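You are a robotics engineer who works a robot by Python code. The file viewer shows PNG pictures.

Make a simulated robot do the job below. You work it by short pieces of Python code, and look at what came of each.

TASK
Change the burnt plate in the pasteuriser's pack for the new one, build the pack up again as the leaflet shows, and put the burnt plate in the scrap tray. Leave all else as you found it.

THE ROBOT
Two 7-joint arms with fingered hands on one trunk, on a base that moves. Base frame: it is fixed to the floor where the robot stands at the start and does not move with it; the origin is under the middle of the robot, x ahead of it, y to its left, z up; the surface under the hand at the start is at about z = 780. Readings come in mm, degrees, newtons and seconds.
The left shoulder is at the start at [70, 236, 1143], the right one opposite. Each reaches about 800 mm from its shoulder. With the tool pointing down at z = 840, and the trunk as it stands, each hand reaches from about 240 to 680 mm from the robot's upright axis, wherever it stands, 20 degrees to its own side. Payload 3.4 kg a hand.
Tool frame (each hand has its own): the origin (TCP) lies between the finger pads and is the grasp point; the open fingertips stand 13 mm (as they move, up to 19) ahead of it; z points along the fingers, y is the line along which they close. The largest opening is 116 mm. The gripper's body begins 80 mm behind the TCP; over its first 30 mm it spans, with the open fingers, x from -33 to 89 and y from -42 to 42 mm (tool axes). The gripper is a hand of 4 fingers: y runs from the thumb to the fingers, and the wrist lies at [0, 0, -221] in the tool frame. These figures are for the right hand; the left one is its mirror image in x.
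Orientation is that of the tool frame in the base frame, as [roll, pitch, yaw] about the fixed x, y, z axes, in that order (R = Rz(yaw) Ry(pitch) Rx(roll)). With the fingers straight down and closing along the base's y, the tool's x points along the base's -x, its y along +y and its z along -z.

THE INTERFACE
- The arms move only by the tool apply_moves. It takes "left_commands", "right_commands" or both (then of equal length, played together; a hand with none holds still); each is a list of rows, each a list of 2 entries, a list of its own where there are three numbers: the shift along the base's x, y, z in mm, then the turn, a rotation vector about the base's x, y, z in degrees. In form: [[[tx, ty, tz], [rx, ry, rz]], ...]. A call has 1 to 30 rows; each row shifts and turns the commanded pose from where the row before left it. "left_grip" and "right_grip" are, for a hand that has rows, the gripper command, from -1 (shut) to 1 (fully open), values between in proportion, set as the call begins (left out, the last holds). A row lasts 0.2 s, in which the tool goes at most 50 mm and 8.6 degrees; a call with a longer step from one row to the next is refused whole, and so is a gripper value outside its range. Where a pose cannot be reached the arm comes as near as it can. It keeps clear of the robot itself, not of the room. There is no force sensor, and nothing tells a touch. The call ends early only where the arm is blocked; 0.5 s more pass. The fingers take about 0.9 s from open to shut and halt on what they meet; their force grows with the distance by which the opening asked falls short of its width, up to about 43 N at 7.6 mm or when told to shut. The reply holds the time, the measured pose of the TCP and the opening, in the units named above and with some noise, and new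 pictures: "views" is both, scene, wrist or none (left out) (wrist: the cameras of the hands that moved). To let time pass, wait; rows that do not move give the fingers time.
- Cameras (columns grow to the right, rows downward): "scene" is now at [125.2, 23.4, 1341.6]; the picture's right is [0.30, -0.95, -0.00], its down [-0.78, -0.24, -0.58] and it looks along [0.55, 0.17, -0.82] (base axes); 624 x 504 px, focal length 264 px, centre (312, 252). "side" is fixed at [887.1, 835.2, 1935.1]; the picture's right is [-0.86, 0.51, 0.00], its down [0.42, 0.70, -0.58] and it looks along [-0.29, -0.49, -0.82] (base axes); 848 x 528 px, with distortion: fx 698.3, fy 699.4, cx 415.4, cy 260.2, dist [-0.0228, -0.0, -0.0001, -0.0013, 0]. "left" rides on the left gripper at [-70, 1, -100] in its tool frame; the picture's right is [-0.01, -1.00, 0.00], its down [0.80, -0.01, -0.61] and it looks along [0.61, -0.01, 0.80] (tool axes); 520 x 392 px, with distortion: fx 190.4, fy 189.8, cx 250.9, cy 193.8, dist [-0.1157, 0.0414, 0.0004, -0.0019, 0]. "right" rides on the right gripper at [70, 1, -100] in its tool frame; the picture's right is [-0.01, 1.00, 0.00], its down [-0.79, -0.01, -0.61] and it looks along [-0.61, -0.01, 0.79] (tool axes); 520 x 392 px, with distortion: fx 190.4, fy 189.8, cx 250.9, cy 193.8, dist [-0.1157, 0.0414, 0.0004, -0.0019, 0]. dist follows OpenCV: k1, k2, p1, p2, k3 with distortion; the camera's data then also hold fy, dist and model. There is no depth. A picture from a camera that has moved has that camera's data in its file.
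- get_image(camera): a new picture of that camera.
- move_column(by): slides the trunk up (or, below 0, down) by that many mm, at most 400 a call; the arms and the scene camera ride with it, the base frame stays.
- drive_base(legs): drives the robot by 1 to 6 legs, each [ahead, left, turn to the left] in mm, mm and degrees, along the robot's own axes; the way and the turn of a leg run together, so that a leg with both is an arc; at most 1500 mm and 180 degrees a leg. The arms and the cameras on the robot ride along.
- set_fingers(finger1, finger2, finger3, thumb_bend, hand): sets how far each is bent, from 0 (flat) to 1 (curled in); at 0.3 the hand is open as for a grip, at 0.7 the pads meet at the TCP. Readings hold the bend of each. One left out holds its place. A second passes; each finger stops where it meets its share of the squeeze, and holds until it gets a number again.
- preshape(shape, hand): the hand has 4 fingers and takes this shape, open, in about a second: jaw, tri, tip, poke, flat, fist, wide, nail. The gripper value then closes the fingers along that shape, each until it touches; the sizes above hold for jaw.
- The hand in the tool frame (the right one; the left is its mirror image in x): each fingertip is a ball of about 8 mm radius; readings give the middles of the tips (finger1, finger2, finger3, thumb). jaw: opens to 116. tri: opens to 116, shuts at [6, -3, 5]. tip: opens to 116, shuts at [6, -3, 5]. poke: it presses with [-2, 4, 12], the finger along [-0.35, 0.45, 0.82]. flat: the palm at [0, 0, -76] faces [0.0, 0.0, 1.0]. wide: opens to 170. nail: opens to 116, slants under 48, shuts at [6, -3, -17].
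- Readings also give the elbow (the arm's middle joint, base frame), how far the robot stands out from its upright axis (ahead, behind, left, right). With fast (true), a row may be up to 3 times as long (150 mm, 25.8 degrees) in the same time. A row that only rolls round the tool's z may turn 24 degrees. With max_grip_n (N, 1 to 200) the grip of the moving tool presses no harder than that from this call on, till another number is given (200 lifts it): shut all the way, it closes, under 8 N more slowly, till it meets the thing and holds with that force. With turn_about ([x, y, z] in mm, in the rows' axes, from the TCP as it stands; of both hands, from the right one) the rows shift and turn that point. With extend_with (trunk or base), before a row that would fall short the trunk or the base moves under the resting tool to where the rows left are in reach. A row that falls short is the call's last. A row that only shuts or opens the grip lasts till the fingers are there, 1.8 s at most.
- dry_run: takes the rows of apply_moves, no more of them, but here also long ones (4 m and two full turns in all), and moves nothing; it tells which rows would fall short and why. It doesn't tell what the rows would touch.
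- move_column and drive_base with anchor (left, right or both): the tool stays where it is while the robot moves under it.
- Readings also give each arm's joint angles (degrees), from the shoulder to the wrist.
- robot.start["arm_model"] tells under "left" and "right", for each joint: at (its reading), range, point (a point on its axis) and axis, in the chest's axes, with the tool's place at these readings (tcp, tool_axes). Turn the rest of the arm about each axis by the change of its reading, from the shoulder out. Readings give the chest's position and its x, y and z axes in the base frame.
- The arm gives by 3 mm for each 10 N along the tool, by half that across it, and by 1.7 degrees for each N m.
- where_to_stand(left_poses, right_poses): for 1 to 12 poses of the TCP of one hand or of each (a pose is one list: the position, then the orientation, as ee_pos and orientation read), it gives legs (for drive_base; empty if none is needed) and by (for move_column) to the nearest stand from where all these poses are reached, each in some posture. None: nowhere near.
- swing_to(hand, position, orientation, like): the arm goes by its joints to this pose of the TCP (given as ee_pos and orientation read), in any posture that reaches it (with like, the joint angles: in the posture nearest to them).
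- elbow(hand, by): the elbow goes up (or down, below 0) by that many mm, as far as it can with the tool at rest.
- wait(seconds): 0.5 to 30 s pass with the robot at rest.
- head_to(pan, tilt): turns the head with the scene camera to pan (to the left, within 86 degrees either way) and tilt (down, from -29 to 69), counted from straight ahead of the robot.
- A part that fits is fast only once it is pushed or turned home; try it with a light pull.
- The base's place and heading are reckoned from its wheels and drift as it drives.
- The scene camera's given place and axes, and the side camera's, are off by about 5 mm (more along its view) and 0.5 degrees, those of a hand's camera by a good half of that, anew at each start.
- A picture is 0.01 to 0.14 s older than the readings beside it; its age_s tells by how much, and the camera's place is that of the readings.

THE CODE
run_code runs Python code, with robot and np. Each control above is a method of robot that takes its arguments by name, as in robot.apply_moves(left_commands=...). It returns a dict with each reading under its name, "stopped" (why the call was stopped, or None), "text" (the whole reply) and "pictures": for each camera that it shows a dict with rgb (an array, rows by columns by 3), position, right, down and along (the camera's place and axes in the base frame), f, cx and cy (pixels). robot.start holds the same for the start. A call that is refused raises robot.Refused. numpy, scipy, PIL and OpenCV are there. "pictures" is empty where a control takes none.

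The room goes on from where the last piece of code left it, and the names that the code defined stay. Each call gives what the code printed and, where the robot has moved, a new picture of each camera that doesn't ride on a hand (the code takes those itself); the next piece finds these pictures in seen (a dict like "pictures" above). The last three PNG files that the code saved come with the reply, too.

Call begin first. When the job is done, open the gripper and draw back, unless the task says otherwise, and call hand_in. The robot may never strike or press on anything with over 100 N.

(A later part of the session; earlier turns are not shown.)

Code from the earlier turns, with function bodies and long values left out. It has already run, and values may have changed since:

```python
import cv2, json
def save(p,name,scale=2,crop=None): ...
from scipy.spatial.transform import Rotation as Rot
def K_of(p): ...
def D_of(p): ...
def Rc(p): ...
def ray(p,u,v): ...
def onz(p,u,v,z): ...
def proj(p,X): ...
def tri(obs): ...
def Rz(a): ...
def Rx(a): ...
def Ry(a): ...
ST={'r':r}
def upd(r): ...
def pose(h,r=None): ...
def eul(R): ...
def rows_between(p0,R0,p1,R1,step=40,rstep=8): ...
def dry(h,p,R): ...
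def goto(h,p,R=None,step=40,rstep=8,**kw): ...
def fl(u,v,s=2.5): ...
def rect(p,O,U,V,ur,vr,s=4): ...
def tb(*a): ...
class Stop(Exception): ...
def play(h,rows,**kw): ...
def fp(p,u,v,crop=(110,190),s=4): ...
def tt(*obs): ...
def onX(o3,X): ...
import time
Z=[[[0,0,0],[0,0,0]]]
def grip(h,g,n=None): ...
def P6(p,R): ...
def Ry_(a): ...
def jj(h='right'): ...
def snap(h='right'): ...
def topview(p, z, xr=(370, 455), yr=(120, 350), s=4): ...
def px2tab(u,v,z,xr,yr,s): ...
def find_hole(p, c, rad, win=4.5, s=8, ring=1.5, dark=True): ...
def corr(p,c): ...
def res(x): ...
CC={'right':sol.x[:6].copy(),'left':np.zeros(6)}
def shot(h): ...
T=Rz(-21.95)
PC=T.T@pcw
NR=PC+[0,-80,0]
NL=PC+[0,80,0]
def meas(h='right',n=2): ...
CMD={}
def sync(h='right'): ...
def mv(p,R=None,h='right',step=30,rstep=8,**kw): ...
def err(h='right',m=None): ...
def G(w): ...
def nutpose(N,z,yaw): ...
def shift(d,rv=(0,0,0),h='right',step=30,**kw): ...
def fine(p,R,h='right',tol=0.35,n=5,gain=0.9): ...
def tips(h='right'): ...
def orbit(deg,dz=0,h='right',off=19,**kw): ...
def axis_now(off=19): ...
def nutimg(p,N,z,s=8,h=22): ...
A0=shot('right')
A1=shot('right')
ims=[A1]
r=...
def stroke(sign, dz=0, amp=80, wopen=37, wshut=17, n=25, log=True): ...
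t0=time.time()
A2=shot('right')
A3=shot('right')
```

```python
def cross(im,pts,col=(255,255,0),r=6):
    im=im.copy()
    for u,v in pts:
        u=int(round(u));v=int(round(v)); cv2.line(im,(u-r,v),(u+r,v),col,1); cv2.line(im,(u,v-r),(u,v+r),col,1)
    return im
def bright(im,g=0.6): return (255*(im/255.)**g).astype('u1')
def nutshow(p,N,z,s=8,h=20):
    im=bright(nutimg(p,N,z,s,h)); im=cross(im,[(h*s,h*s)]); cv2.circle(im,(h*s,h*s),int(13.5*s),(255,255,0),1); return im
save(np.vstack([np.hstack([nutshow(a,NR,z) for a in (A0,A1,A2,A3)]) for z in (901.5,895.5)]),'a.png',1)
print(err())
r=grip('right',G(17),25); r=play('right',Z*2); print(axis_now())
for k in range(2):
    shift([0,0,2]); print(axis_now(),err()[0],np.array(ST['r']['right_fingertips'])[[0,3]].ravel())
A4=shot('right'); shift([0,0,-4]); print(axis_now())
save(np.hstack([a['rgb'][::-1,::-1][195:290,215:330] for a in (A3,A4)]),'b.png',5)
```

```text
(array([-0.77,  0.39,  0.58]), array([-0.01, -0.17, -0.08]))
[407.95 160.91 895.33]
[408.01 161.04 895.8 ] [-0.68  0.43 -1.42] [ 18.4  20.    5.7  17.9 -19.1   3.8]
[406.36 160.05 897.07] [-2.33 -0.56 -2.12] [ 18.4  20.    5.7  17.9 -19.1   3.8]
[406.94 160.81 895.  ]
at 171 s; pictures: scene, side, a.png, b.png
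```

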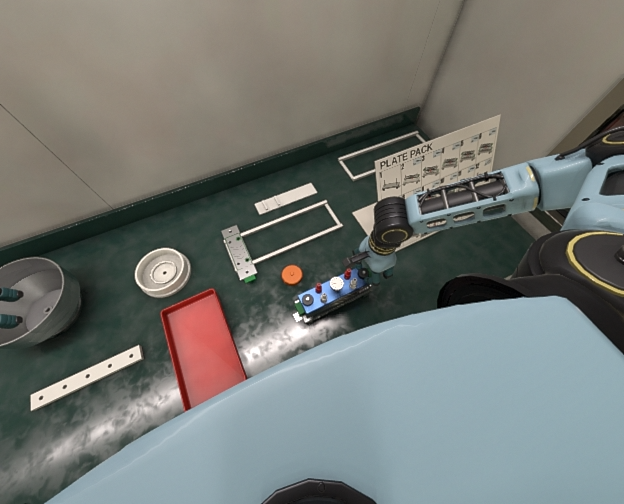

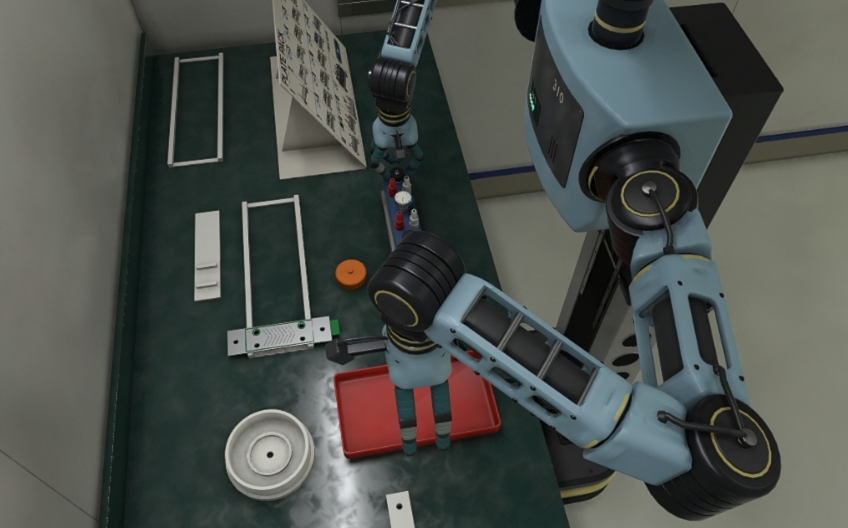

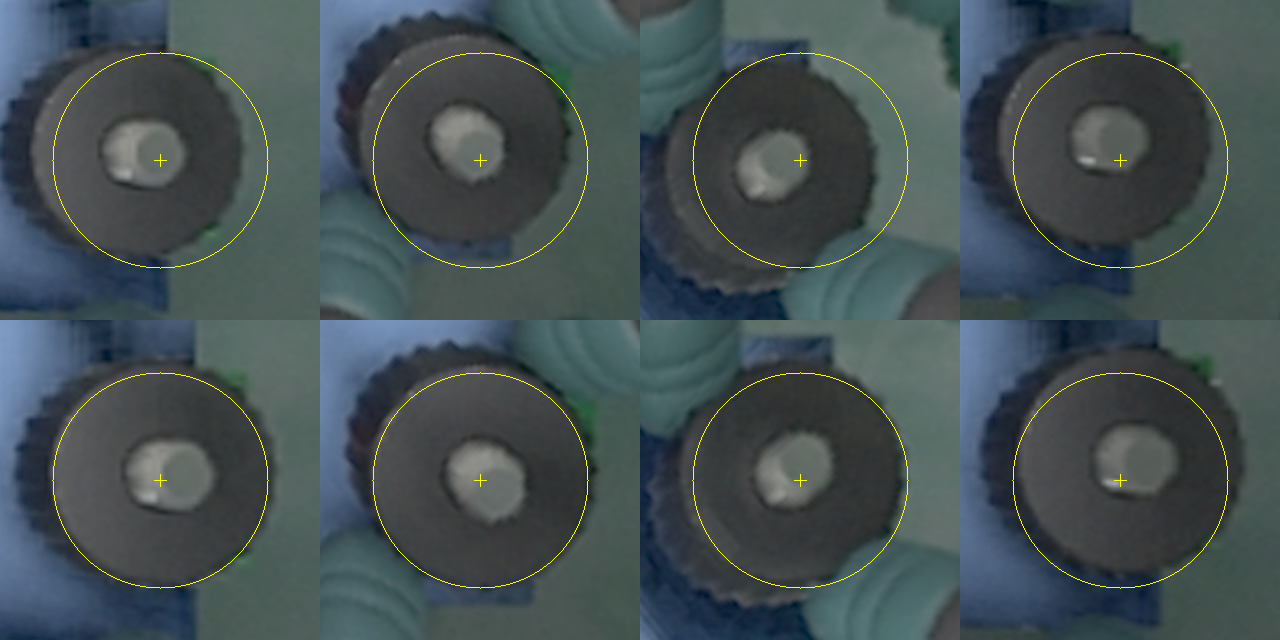

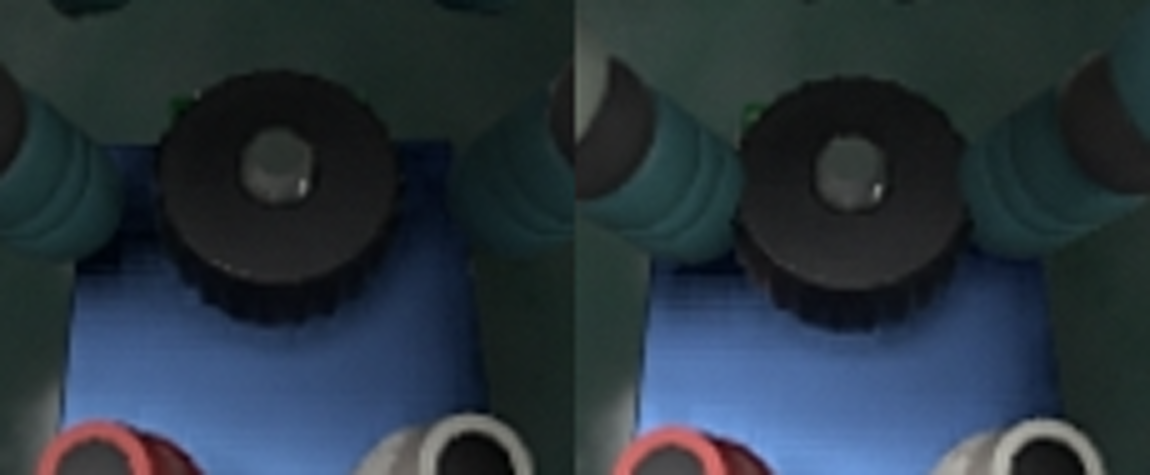

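```python
grip('right',G(40)); shift([0,0,60],step=15)
NZp=[PC+np.array(a) for a in [(14,42,920),(14,-42,920),(-14,42,920),(-14,-42,920)]]
def packcheck(p):
    return np.array([find_hole(p,c,2.6,win=5)[0]-c for c in NZp])[:,:2]
for k,(a,b) in enumerate([(0,0),(6,0),(0,0),(0,6),(0,0)]):
    mv(tb(PC[0]+a,PC[1]-45+b,965),Ry_(-90)); upd(robot.wait(seconds=0.5)); p=shot('right'); print(packcheck(p).ravel(),err()[0],err()[1],ST['r']['robot x, y, heading'],ST['r']['chest position'])
save(topview(p,877,(360,460),(110,370),4),'a.png',1)
save(np.hstack([robot.start['pictures']['side']['rgb'][150:300,360:450],robot.get_image(camera='side')['pictures']['side']['rgb'][150:300,360:450]]),'b.png',5)
```

```text
[0.1  0.23 0.73 0.35 0.23 0.1  0.6  0.22] [ 0.35 -0.98 -0.7 ] [ 0.2  -0.   -0.35] [260.7, 349.7, -21.7] [263.3, 350.0, 1326.0]
[0.98 0.6  1.6  0.97 1.1  0.35 1.6  0.85] [ 1.91 -0.2   0.4 ] [ 0.2  -0.   -0.35] [260.7, 349.7, -21.7] [263.3, 349.9, 1326.0]
[-0.27  0.35  0.23 -0.03 -0.4   0.23 -0.02 -0.03] [ 0.07  1.06 -1.2 ] [ 0.2  -0.   -0.35] [260.7, 349.7, -21.7] [263.2, 349.9, 1326.0]
[-0.9   0.73 -0.4  -0.03 -1.02  0.48 -0.65  0.1 ] [-0.65  0.06 -0.2 ] [ 0.2  -0.   -0.35] [260.7, 349.7, -21.7] [263.3, 350.0, 1326.0]
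[ 0.98 -1.4   1.48 -1.78  0.85 -1.52  1.23 -2.03] [-0.53  0.93 -0.2 ] [ 0.2  -0.   -0.35] [260.7, 349.7, -21.7] [263.3, 349.9, 1326.0]
at 181 s; pictures: scene, side, a.png, b.png
```

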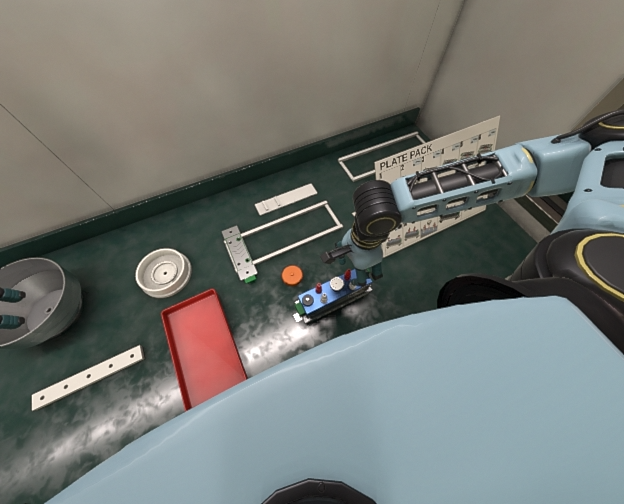

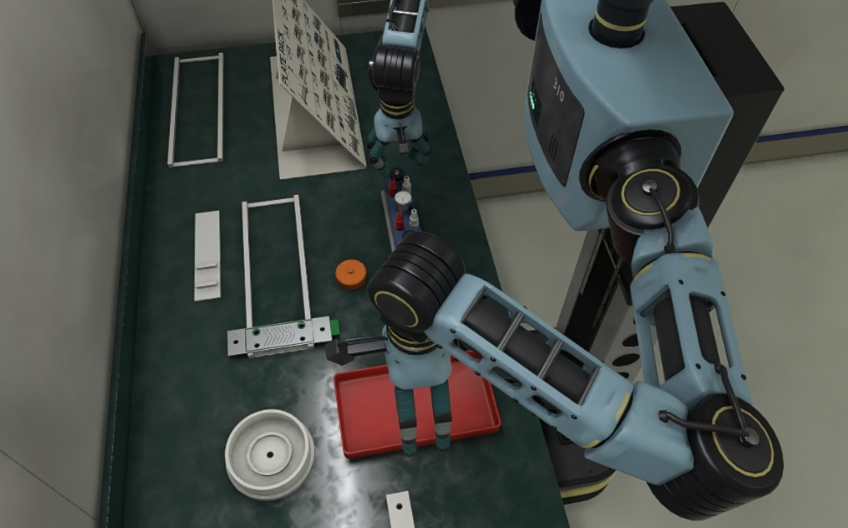

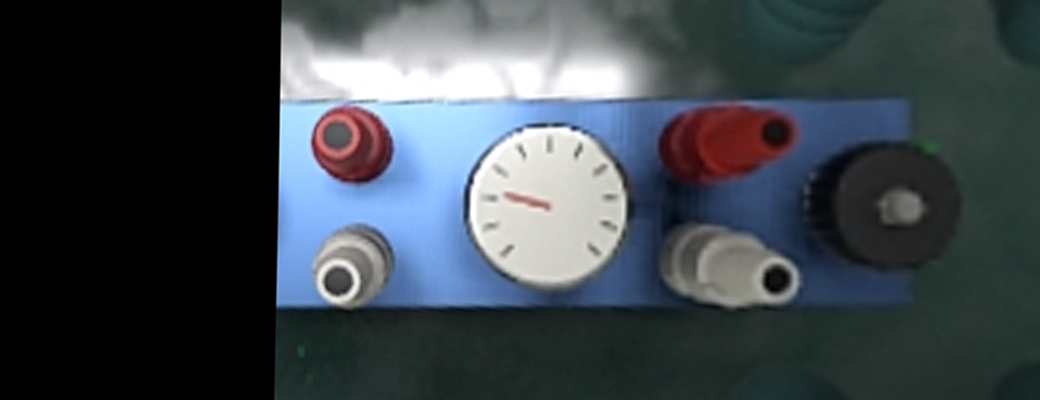

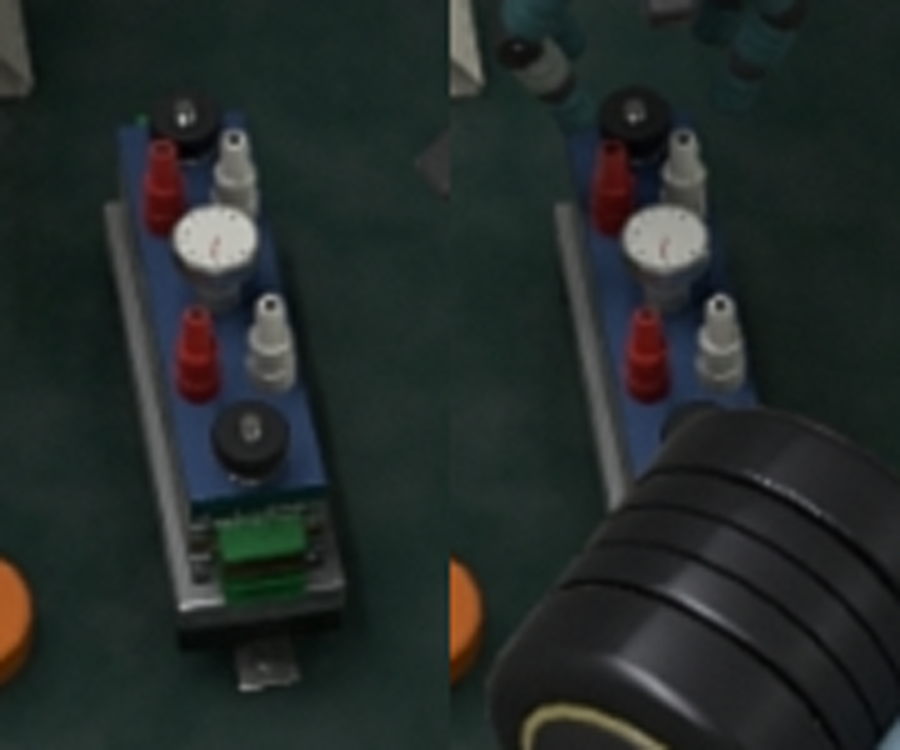

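```python
PITCH=1.25
def strokes(n,sign,amp=80,wopen=37,wshut=18,N=25,log=False):
    # starts and ends at the middle yaw, open
    dz=sign*PITCH*amp/360
    orbit(-sign*amp/2)
    for k in range(n):
        grip('right',G(wshut),N); r=play('right',Z)
        r=orbit(sign*amp,dz); f=np.array(r['right_fingertips'])
        if log: print('gap %.1f'%(f[0,1]-f[3,1]-16),f[[0,3]].ravel(),'err',err()[0],err()[1][2].round(2))
        grip('right',G(wopen))
        orbit(-sign*amp if k<n-1 else -sign*amp/2)
def crop(a): return bright(a['rgb'][::-1,::-1][185:290,215:330],0.7)
def pulltest(d=5):
    grip('right',G(18),25); play('right',Z); a=shot('right'); shift([0,0,d],step=2.5); e=err()[0]; b=shot('right'); shift([0,0,-d],step=2.5); grip('right',G(37)); print('pull err',e)
    return a,b,e[2]
mv(*nutpose(NR,925,-90)); mv(*nutpose(NR,896.8,-90),step=8)
ims=[]; TURN={'R':400,'L':0}
for i in range(2):
    strokes(4,1); TURN['R']+=320
    a,b,e=pulltest(); ims.append(np.hstack([crop(a),crop(b)]))
save(np.vstack(ims),'a.png',5)
```

```text
pull err [-0.12 -0.65 -3.01]
pull err [-1.78 -0.02 -4.62]
at 266 s; pictures: scene, side, a.png
```

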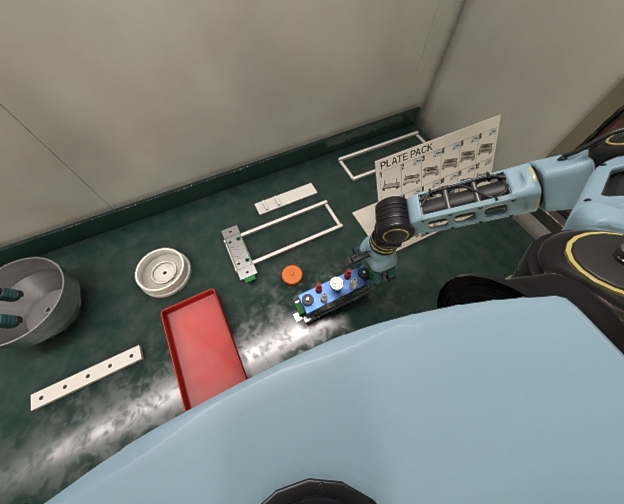

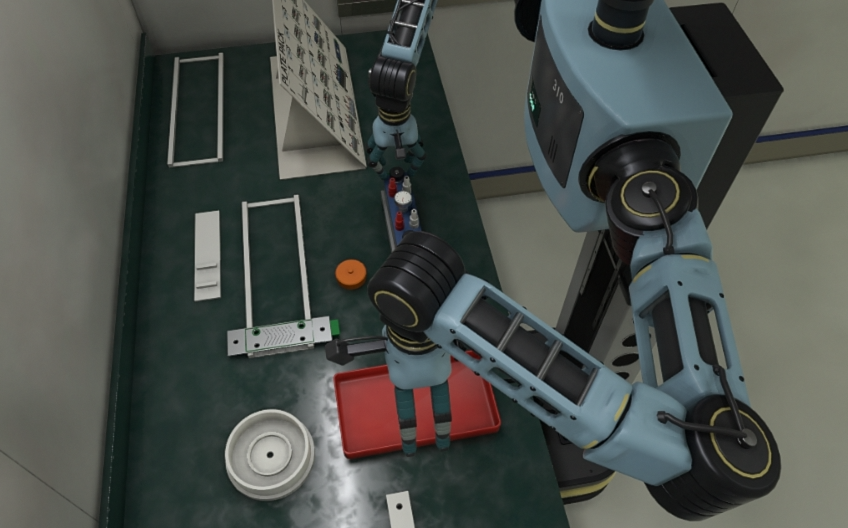

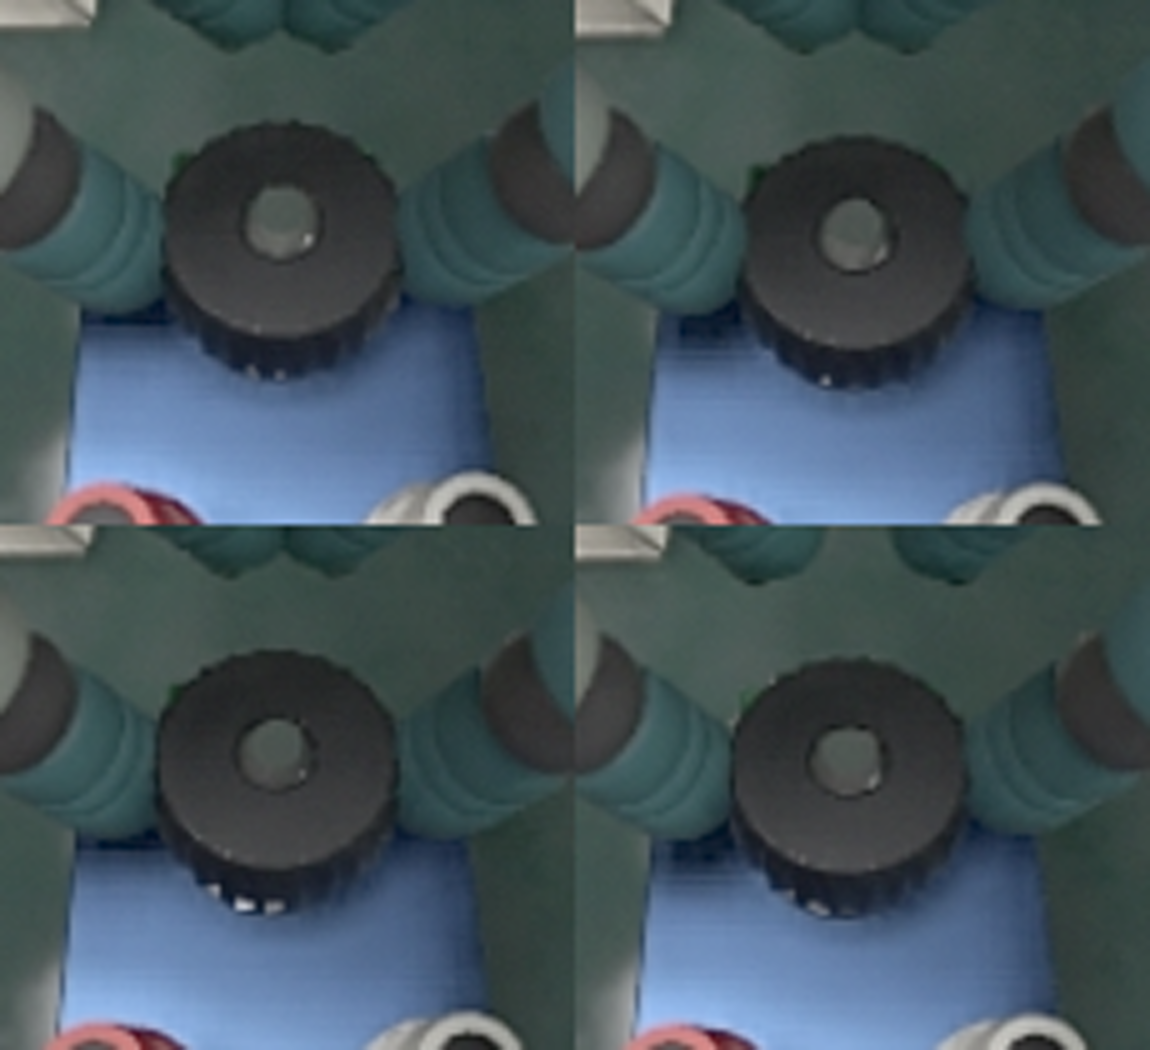

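```python
def unscrew(side,groups,n=4):
    ims=[]
    for i in range(groups):
        strokes(n,1); TURN[side]+=80*n
        a,b,e=pulltest(); ims.append(np.vstack([crop(a),crop(b)]))
        print(TURN[side],CMD['right'][0][2].round(1))
        if e>-1.5: break
    save(np.hstack(ims),'a.png',3)
t0=time.time(); unscrew('R',4); print(time.time()-t0)
```

```text
pull err [-2.16 -2.01 -4.13]
1360 900.1
pull err [-0.4  -1.3  -4.74]
1680 901.2
pull err [-0.51 -1.56 -5.06]
2000 902.4
pull err [-0.34 -1.7  -6.97]
2320 903.5
195.70099020004272
at 431 s; pictures: scene, side, a.png
```

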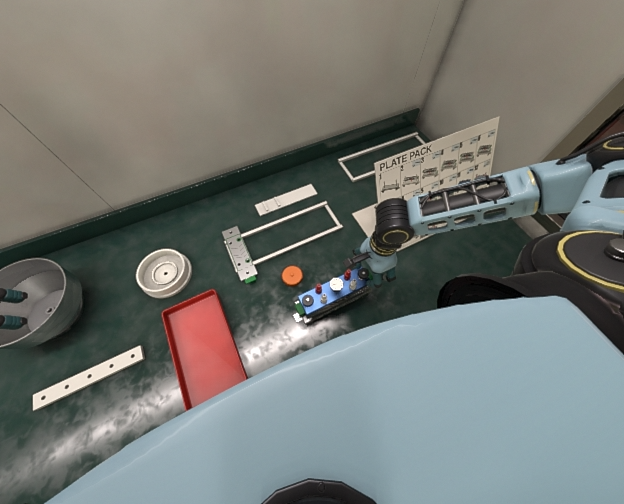

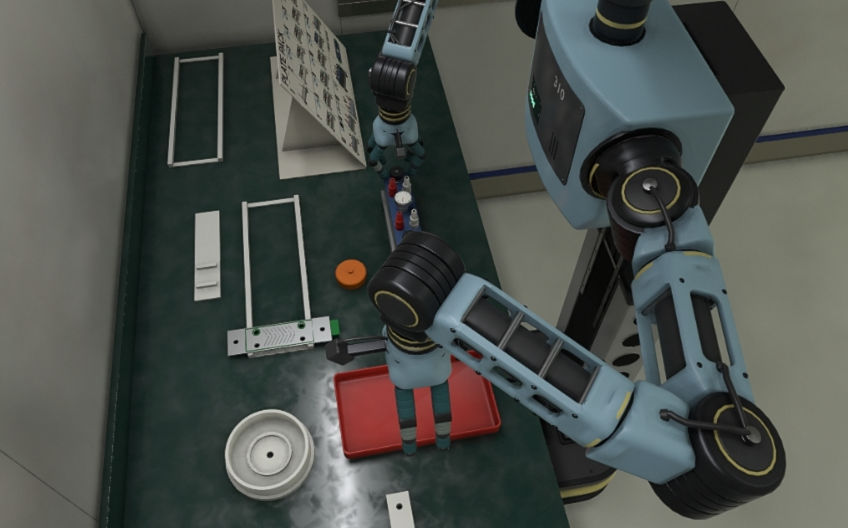

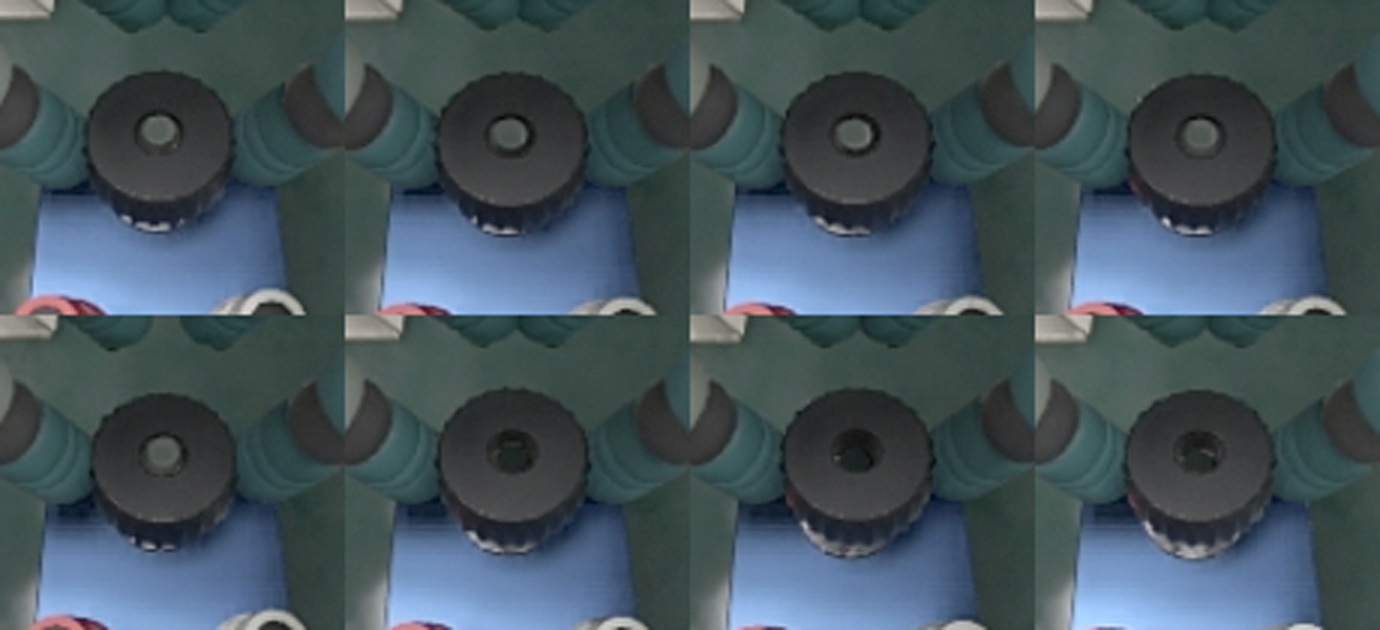

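```python
def avgerr(n=4,h='right',amp=0.4):
    es=[];rs=[]
    for i in range(n):
        shift([0,0,amp*(1 if i%2==0 else -1)],h=h); e,r=err(h); es.append(e);rs.append(r)
    return np.array(es),np.array(rs)
print(err(),axis_now())
es,rs=avgerr(6); print(es,rs.mean(0))
print(ST['r']['text'])
```

```text
(array([-1.09, -0.93, -4.87]), array([ 0.2 , -0.1 ,  0.05])) [406.98 159.74 898.67]
[[-1.   -0.89 -5.17]
 [-0.25 -2.21 -5.87]
 [-0.12 -2.26 -6.27]
 [-0.21 -2.3  -5.97]
 [-0.55 -2.54 -6.67]
 [-0.64 -2.58 -6.27]] [ 0.2  -0.03  0.05]
time: 433.5
left_ee_pos: [716.8, 534.5, 1197.4]
left_orientation: [-179.9, -0.1, 158.2]
left_grip_width: 115.8
left_shape: jaw
left_bend: [0.3, 0.3, 0.3, 0.3]
left_fingertips: [[-19.5, 66.0, 5.3], [19.2, 65.8, 5.4], [18.3, -66.6, 5.0], [-19.0, -66.0, 4.6]]
left_joint angles: [69.8, 85.6, -50.9, 125.4, -80.0, 106.2, -49.3]
left_elbow: [557.6, 777.8, 1331.1]
right_ee_pos: [429.9, -23.3, 897.2]
right_orientation: [-180.0, -0.2, 68.1]
right_grip_width: 37.5
right_shape: jaw
right_bend: [0.56, 0.57, 0.57, 0.57]
right_fingertips: [[18.0, 28.8, 5.3], [-18.9, 26.4, 4.0], [-18.4, -26.8, 5.2], [19.0, -27.8, 5.1]]
right_joint angles: [65.5, 76.6, -109.8, 126.6, 56.0, -60.2, 60.5]
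right_elbow: [212.0, -162.6, 1283.4]
right joints allow a turn about the tool's z of: [110.0, -240.0]
trunk travel left (down, up): [-832.0, 108.0]
robot x, y, heading: [260.7, 349.7, -21.7]
stands out: [453.0, 263.0, 574.0, 564.0]
chest position: [261.9, 352.3, 1327.8]
chest axes: [[0.9285, -0.3712, -0.0016], [0.3712, 0.9285, -0.0001], [0.0016, -0.0005, 1.0]]
head pan, tilt: [-25.0, 62.0]
at 434 s; pictures: scene, side
```

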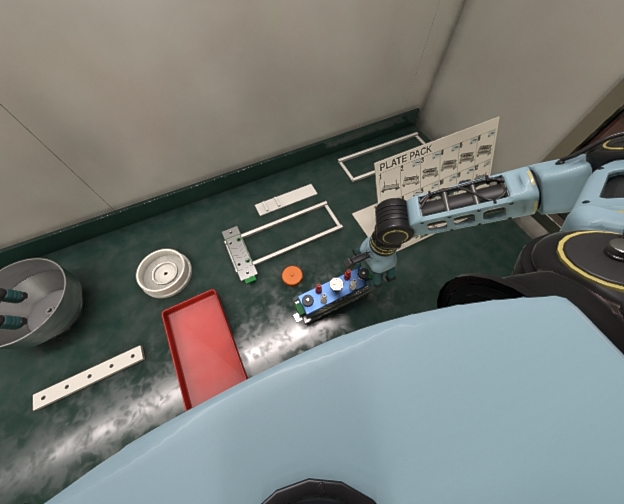

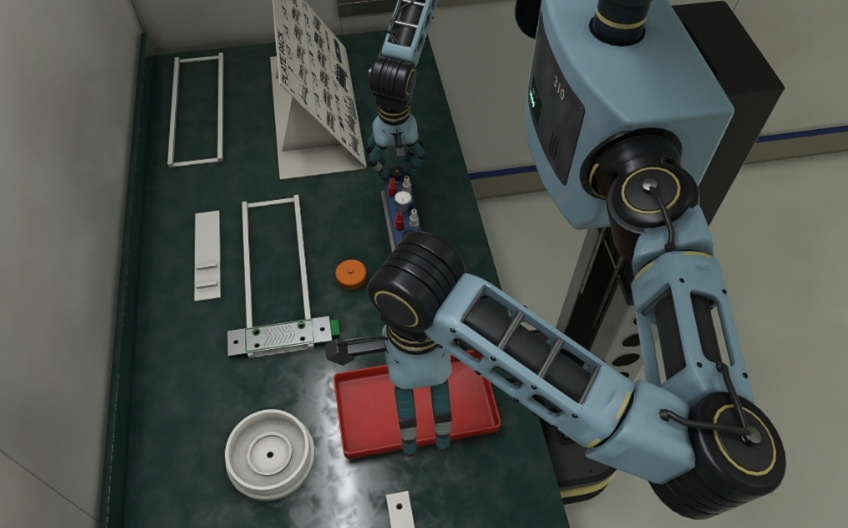

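```python
def resync(n=4,h='right',amp=1.5,verbose=True):
    # free air only: average the readings over small up/down moves
    es,rs=avgerr(n,h,amp); e=es.mean(0); r=rs.mean(0); p,R=CMD[h]
    CMD[h]=(p+T@e,Rot.from_rotvec(T@r,degrees=True).as_matrix()@R)
    if verbose: print('resync',e,r,'sd',es.std(0))
def mount(h='right'):
    p=robot.get_image(camera=h)['pictures'][h]; t,R=pose(h); return R.T@(p['position']-t),R.T@Rc(p)
resync()
for i in range(3):
    shift([0,0,1.5]); print(mount()[0])
mv(*nutpose(NR,901,-90)); a0=shot('right')
save(np.hstack([nutshow(a0,NR,901.3)]),'b.png',1)
grip('right',G(18),15); play('right',Z*2); a=shot('right'); print(ST['r']['right_fingertips'])
shift([0,0,10],step=3); print(err()); b=shot('right')
shift([0,0,20],step=4); print(err()); c=shot('right')
save(np.hstack([bright(x['rgb'][::-1,::-1][185:330,200:345]) for x in (a,b,c)]),'a.png',3)
```

```text
resync [-1.55 -2.   -7.27] [ 0.2  -0.07  0.05] sd [0.13 0.04 0.64]
[  69.99    3.26 -100.56]
[ 71.45  -0.17 -99.85]
[ 71.75   2.01 -99.45]
[[19.4, 19.5, 4.7], [-19.2, 5.3, -0.5], [-18.5, -5.0, -1.3], [18.8, -19.1, 3.2]]
(array([ 1.62, -0.16, -1.1 ]), array([ 0.2 , -0.1 ,  0.05]))
(array([ 0.08, -0.89,  1.4 ]), array([ 0.2 , -0.1 ,  0.05]))
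at 442 s; pictures: scene, side, b.png, a.png
```

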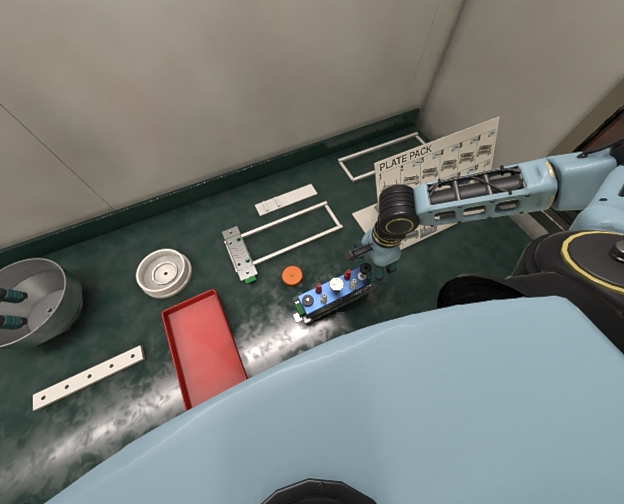

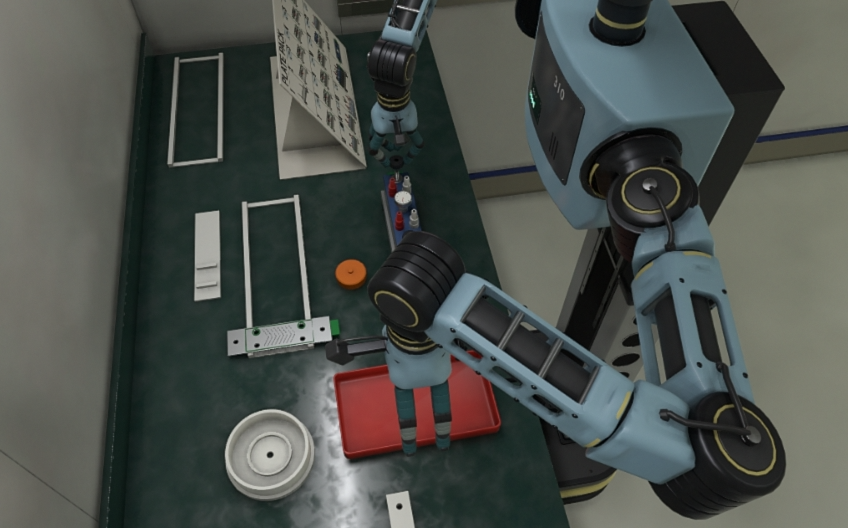

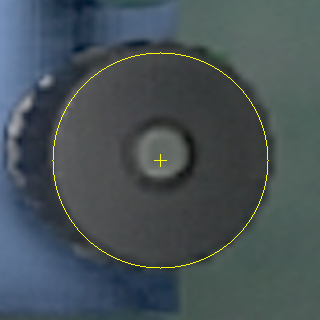

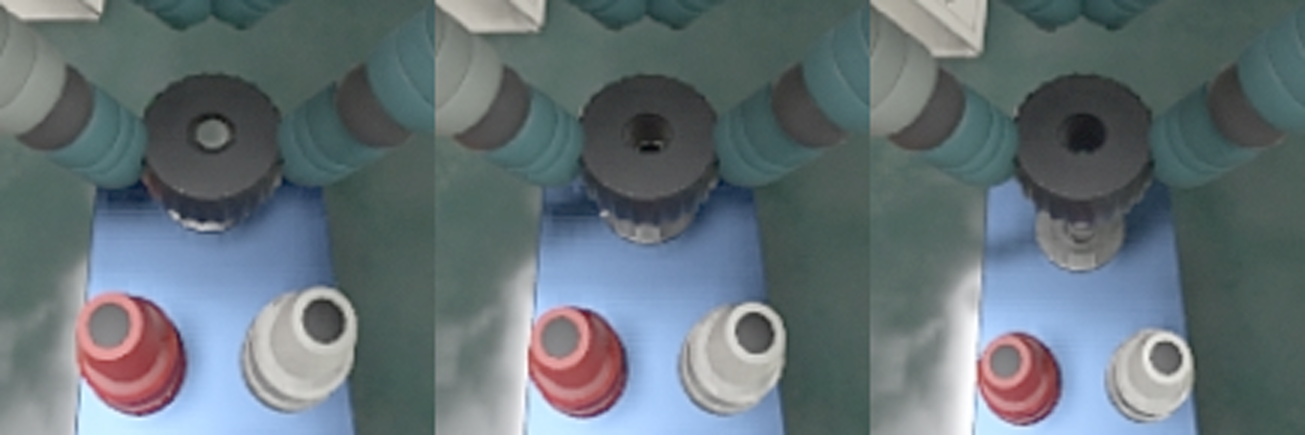

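```python
NUTHELD=c
SR=np.array([520,115.]); SL=np.array([520,205.])
mv(*nutpose(NR,945,-90),step=10); mv(*nutpose(SR,945,-90),step=20); mv(*nutpose(SR,830,-90),step=20); resync()
mv(*nutpose(SR,803,-90),step=8); print(err()[0])
for z in (800,798,796,794):
    mv(*nutpose(SR,z,-90),step=1.5); e=err()[0]; print(z,e,T.T@shot('right')['position'])
    if e[2]>2: break
a=shot('right'); save(np.hstack([bright(x['rgb'][::-1,::-1][185:330,200:345]) for x in (c,a)]),'a.png',3)
```

```text
resync [ 0.72  0.44 -0.02] [-0.05 -0.17 -0.45] sd [0.49 0.51 0.33]
[-0.86  1.09 -0.9 ]
800 [0.29 0.91 1.7 ] [523.4  167.92 897.17]
798 [-0.48 -0.37  1.2 ] [524.09 167.54 896.77]
796 [-1.06 -0.28  1.5 ] [522.21 168.73 896.47]
794 [-0.76 -0.49  3.1 ] [522.36 168.37 896.17]
at 454 s; pictures: scene, side, a.png
```

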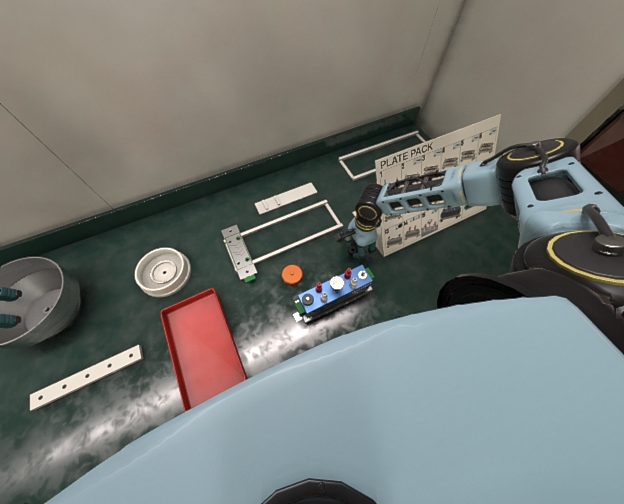

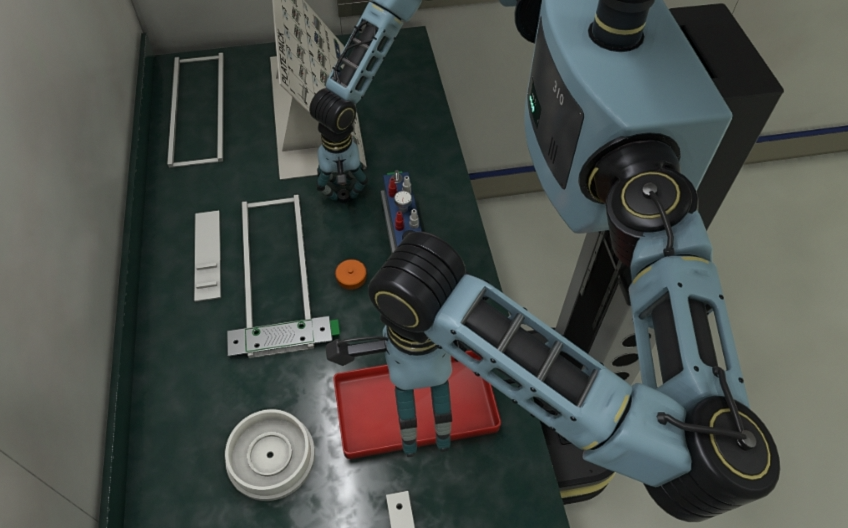

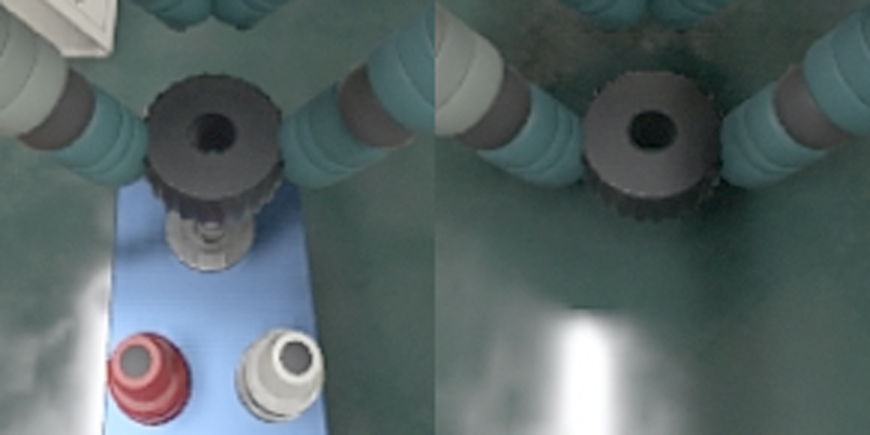

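```python
shift([0,0,1.5]); grip('right',G(40)); shift([0,0,30],step=8); resync()
a=shot('right')
mv(*nutpose(SR,965,-90),step=25)
mv(tb(450,250,965),Ry_(0)); mv(*nutpose(NL,965,90)); resync()
b=shot('right'); print(packcheck(b))
mv(*nutpose(NL,920,90),step=10); c=shot('right')
save(np.hstack([nutshow(a,SR,797),nutshow(b,NL,895.5),nutshow(c,NL,895.5),nutshow(c,NL,901.3)]),'a.png',1)
print(jj())
```

```text
resync [ 0.03 -0.33  1.08] [ 0.03 -0.1   0.05] sd [1.18 0.62 0.56]
resync [ 0.4   0.43 -0.9 ] [ 0.1  -0.1   0.15] sd [0.26 0.5  0.74]
[[-1.15  0.1 ]
 [ 4.73 -4.15]
 [-1.02 -0.15]
 [ 4.73 -4.15]]
[77.6, 34.0, -115.4, 123.7, 61.8, -70.0, -82.9]
at 471 s; pictures: scene, side, a.png
```

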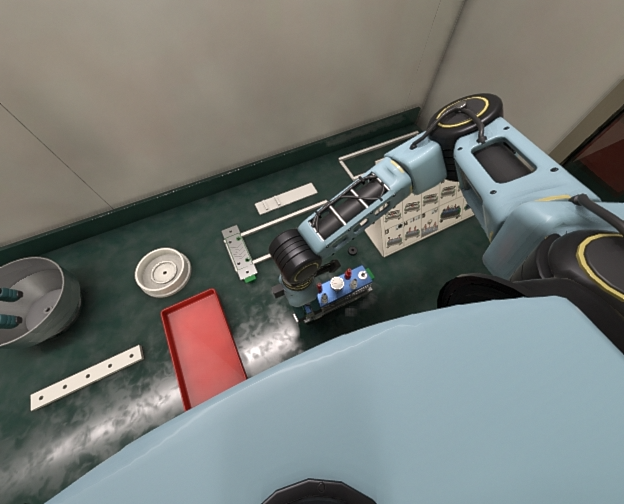

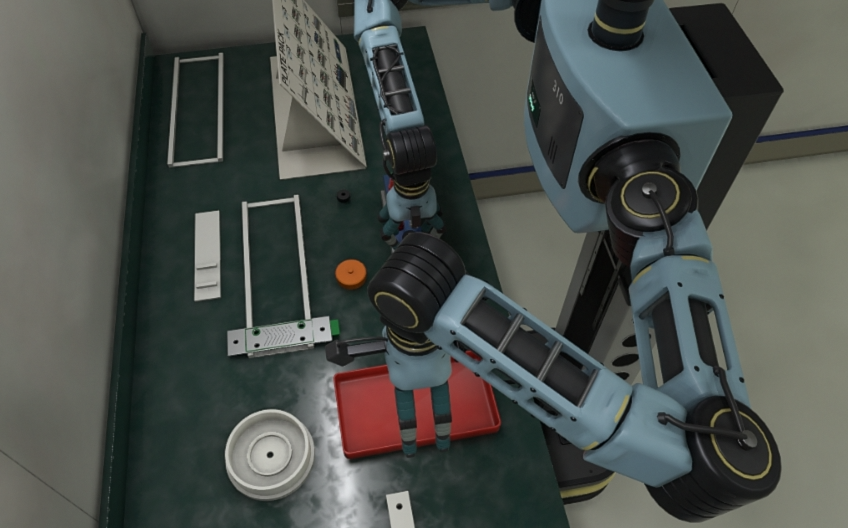

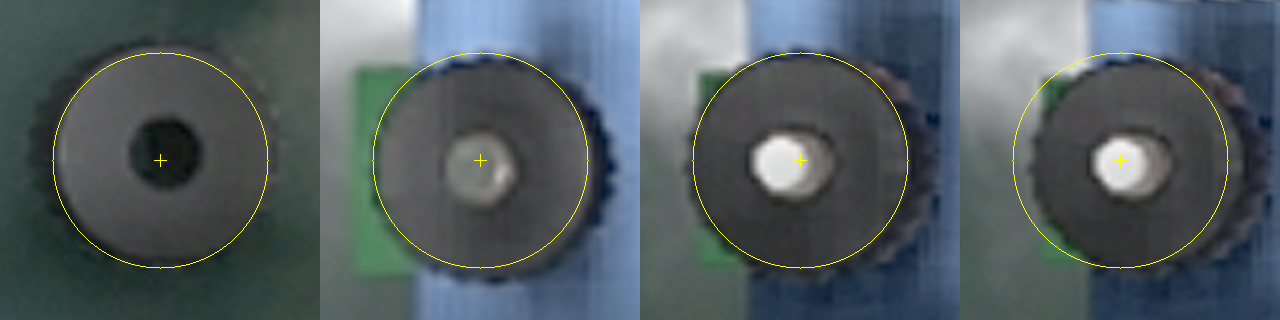

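```python
def rnd_rows(d,rv,n):
    cum=np.round(np.outer(np.arange(n+1)/n,np.r_[d,rv]),1); df=np.round(np.diff(cum,axis=0),1)
    return [[x[:3].tolist(),x[3:].tolist()] for x in df]
def integrate(p,R,rows):
    p=p.copy()
    for d,rv in rows: p=p+np.array(d); R=Rot.from_rotvec(rv,degrees=True).as_matrix()@R
    return p,R
def mv(p,R=None,h='right',step=30,rstep=8,**kw):
    p0,R0=CMD[h]
    if R is None: R=R0
    d=np.array(p,float)-p0; rv=Rot.from_matrix(R@R0.T).as_rotvec(degrees=True)
    n=int(max(1,np.ceil(np.linalg.norm(d)/step),np.ceil(np.linalg.norm(rv)/rstep)))
    rows=rnd_rows(d,rv,n)
    for i in range(0,n,30):
        try: r=play(h,rows[i:i+30],**kw)
        except Stop:
            CMD[h]=pose(h); raise
        if 'short by' in r['text']:
            CMD[h]=pose(h); raise Stop(r['text'][r['text'].find('out of reach')-12:][:300])
        CMD[h]=integrate(*CMD[h],rows[i:i+30])
    return r
def orbit(deg,dz=0,h='right',off=19,**kw):
    p,R=CMD[h]; a=np.round(R[:,0]*off,1); n=int(np.ceil(abs(deg)/8.4))
    rows=rnd_rows([0,0,dz],[0,0,deg],n); dz=sum(x[0][2] for x in rows)
    try: r=play(h,rows,turn_about=a.tolist(),**kw)
    except Stop:
        CMD[h]=pose(h); raise
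    if 'short by' in r['text']: CMD[h]=pose(h); raise Stop(r['text'])
    CMD[h]=(p+a-Rz(deg)@a+[0,0,dz],Rz(deg)@R); return r
mv(*nutpose(NL,895.5,90),step=6)
a=shot('right')
strokes(2,1,log=True); TURN['L']+=160
b=shot('right'); save(np.hstack([crop(a),crop(b)]),'b.png',4)
unscrew('L',1,n=10)
```

```text
gap 23.8 [ 19.   20.4   3.7  18.2 -19.4   4.7] err [-1.33 -0.65  0.8 ] 0.05
gap 23.8 [ 19.7  21.1   5.3  19.1 -18.7   4.3] err [-0.93  0.65 -0.1 ] 0.15
pull err [-0.79  1.33 -1.6 ]
960 899.1
at 585 s; pictures: scene, side, b.png, a.png
```

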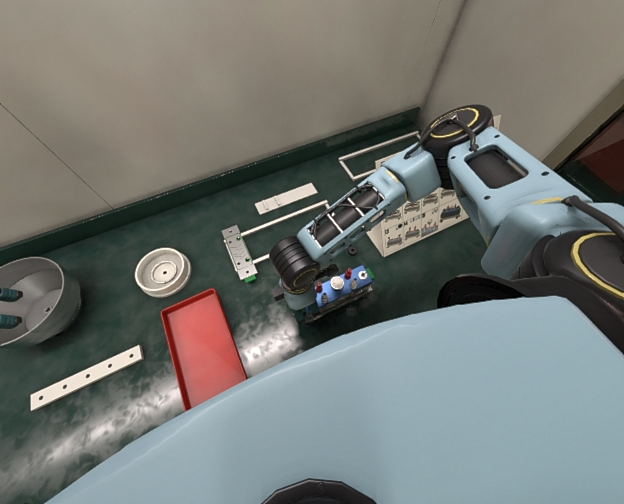

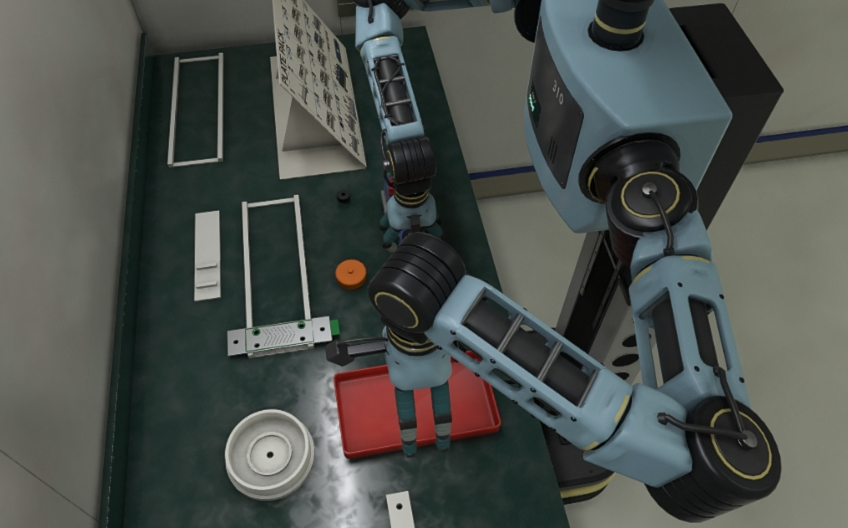

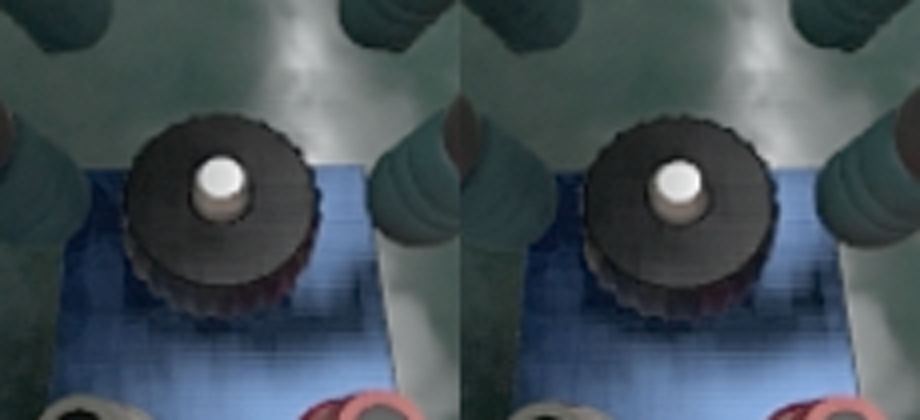

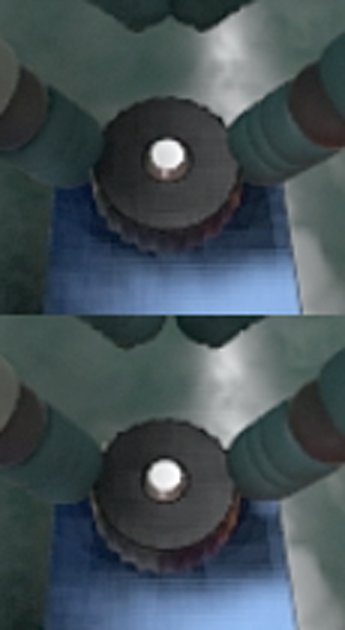

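```python
ims=[]
for k in range(3):
    shift([0,0,1.5 if k!=1 else -1.5]); a=shot('right'); ims.append(nutshow(a,NL,901.3)); print(err()[0],T.T@a['position'],axis_now())
shift([0,0,-1.5])
print(T.T@CMD['right'][0],NL)
save(np.hstack(ims),'a.png',1); save(crop(a),'b.png',4)
```

```text
[-0.49  1.13  1.5 ] [ 405.47  271.55 1001.36] [407.86 322.53 902.1 ]
[0.6  1.35 2.  ] [404.09 271.75 999.66] [408.95 322.76 901.13]
[-1.13  1.09  2.  ] [ 404.24  270.84 1000.76] [407.22 322.49 902.63]
[408.4 340.4 899.1] [408.08 320.66   0.  ]
at 587 s; pictures: scene, side, a.png, b.png
```

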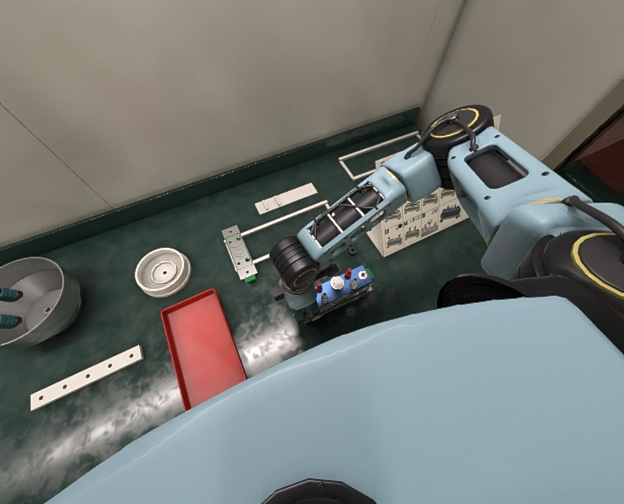

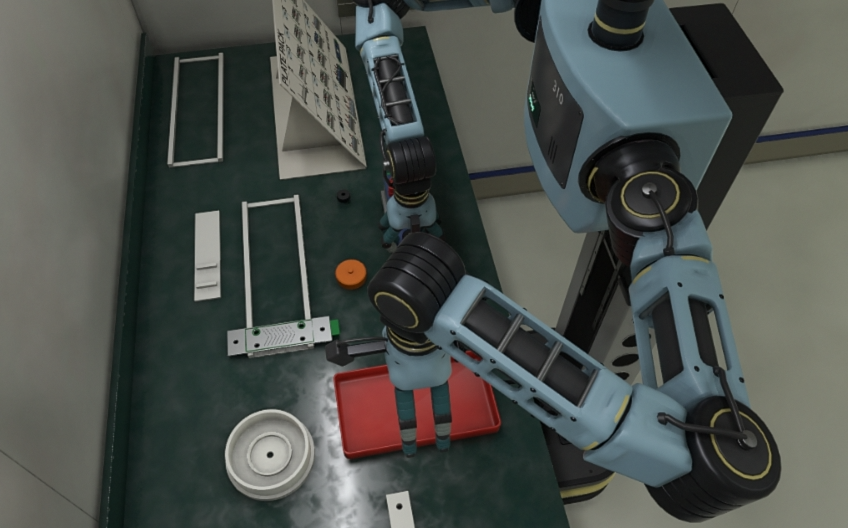

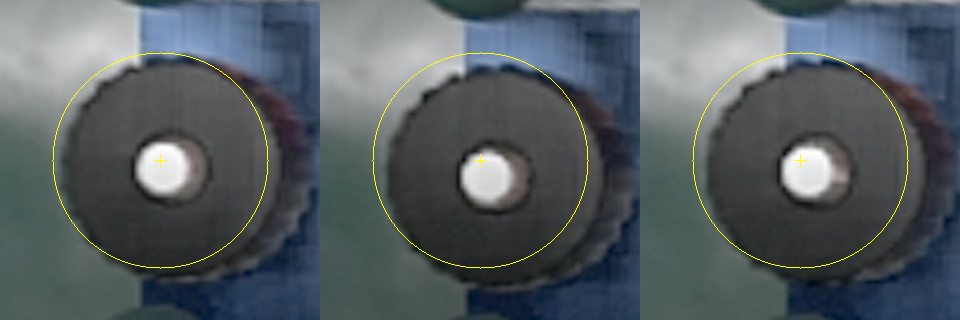

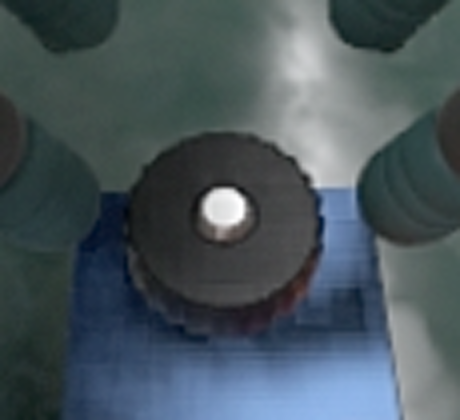

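```python
MS=[]
def shot(h):
    p=robot.get_image(camera=h)['pictures'][h]
    t,R=pose(h); q=corr(p,CC[h]); q['tcp']=t; q['R']=R
    if h=='right' and (not MS or np.linalg.norm(MS[-1][2]-t)>0.3): MS.append((R.T@(q['position']-t),R.T@Rc(q),t))
    return q
NLv=NL+[-0.8,-0.2,0]
def unscrew(side,groups,n=4):
    ims=[]; N,yaw={'L':(NLv,90),'R':(NR,-90)}[side]
    for i in range(groups):
        resync(); mv(*nutpose(N,895.3+min(5.5,TURN[side]/360*PITCH),yaw))
        strokes(n,1); TURN[side]+=80*n
        a,b,e=pulltest(); ims.append(np.vstack([crop(a),crop(b)]))
        print(TURN[side],CMD['right'][0][2].round(1))
    save(np.hstack(ims),'a.png',3)
unscrew('L',3,n=3)
```

```text
resync [-0.31 -0.12  0.98] [-0.1  -0.1  -0.12] sd [0.88 0.63 0.8 ]
pull err [ 0.84 -1.09 -0.97]
1200 899.6
resync [-0.1   0.39  0.7 ] [0.02 0.14 0.3 ] sd [0.58 0.22 0.68]
pull err [-0.75  0.26 -3.97]
1440 900.4
resync [ 0.39 -0.23 -0.77] [-0.05  0.11 -0.23] sd [0.46 0.65 0.49]
pull err [ 0.01  0.78 -0.1 ]
1680 901.2
at 692 s; pictures: scene, side, a.png
```

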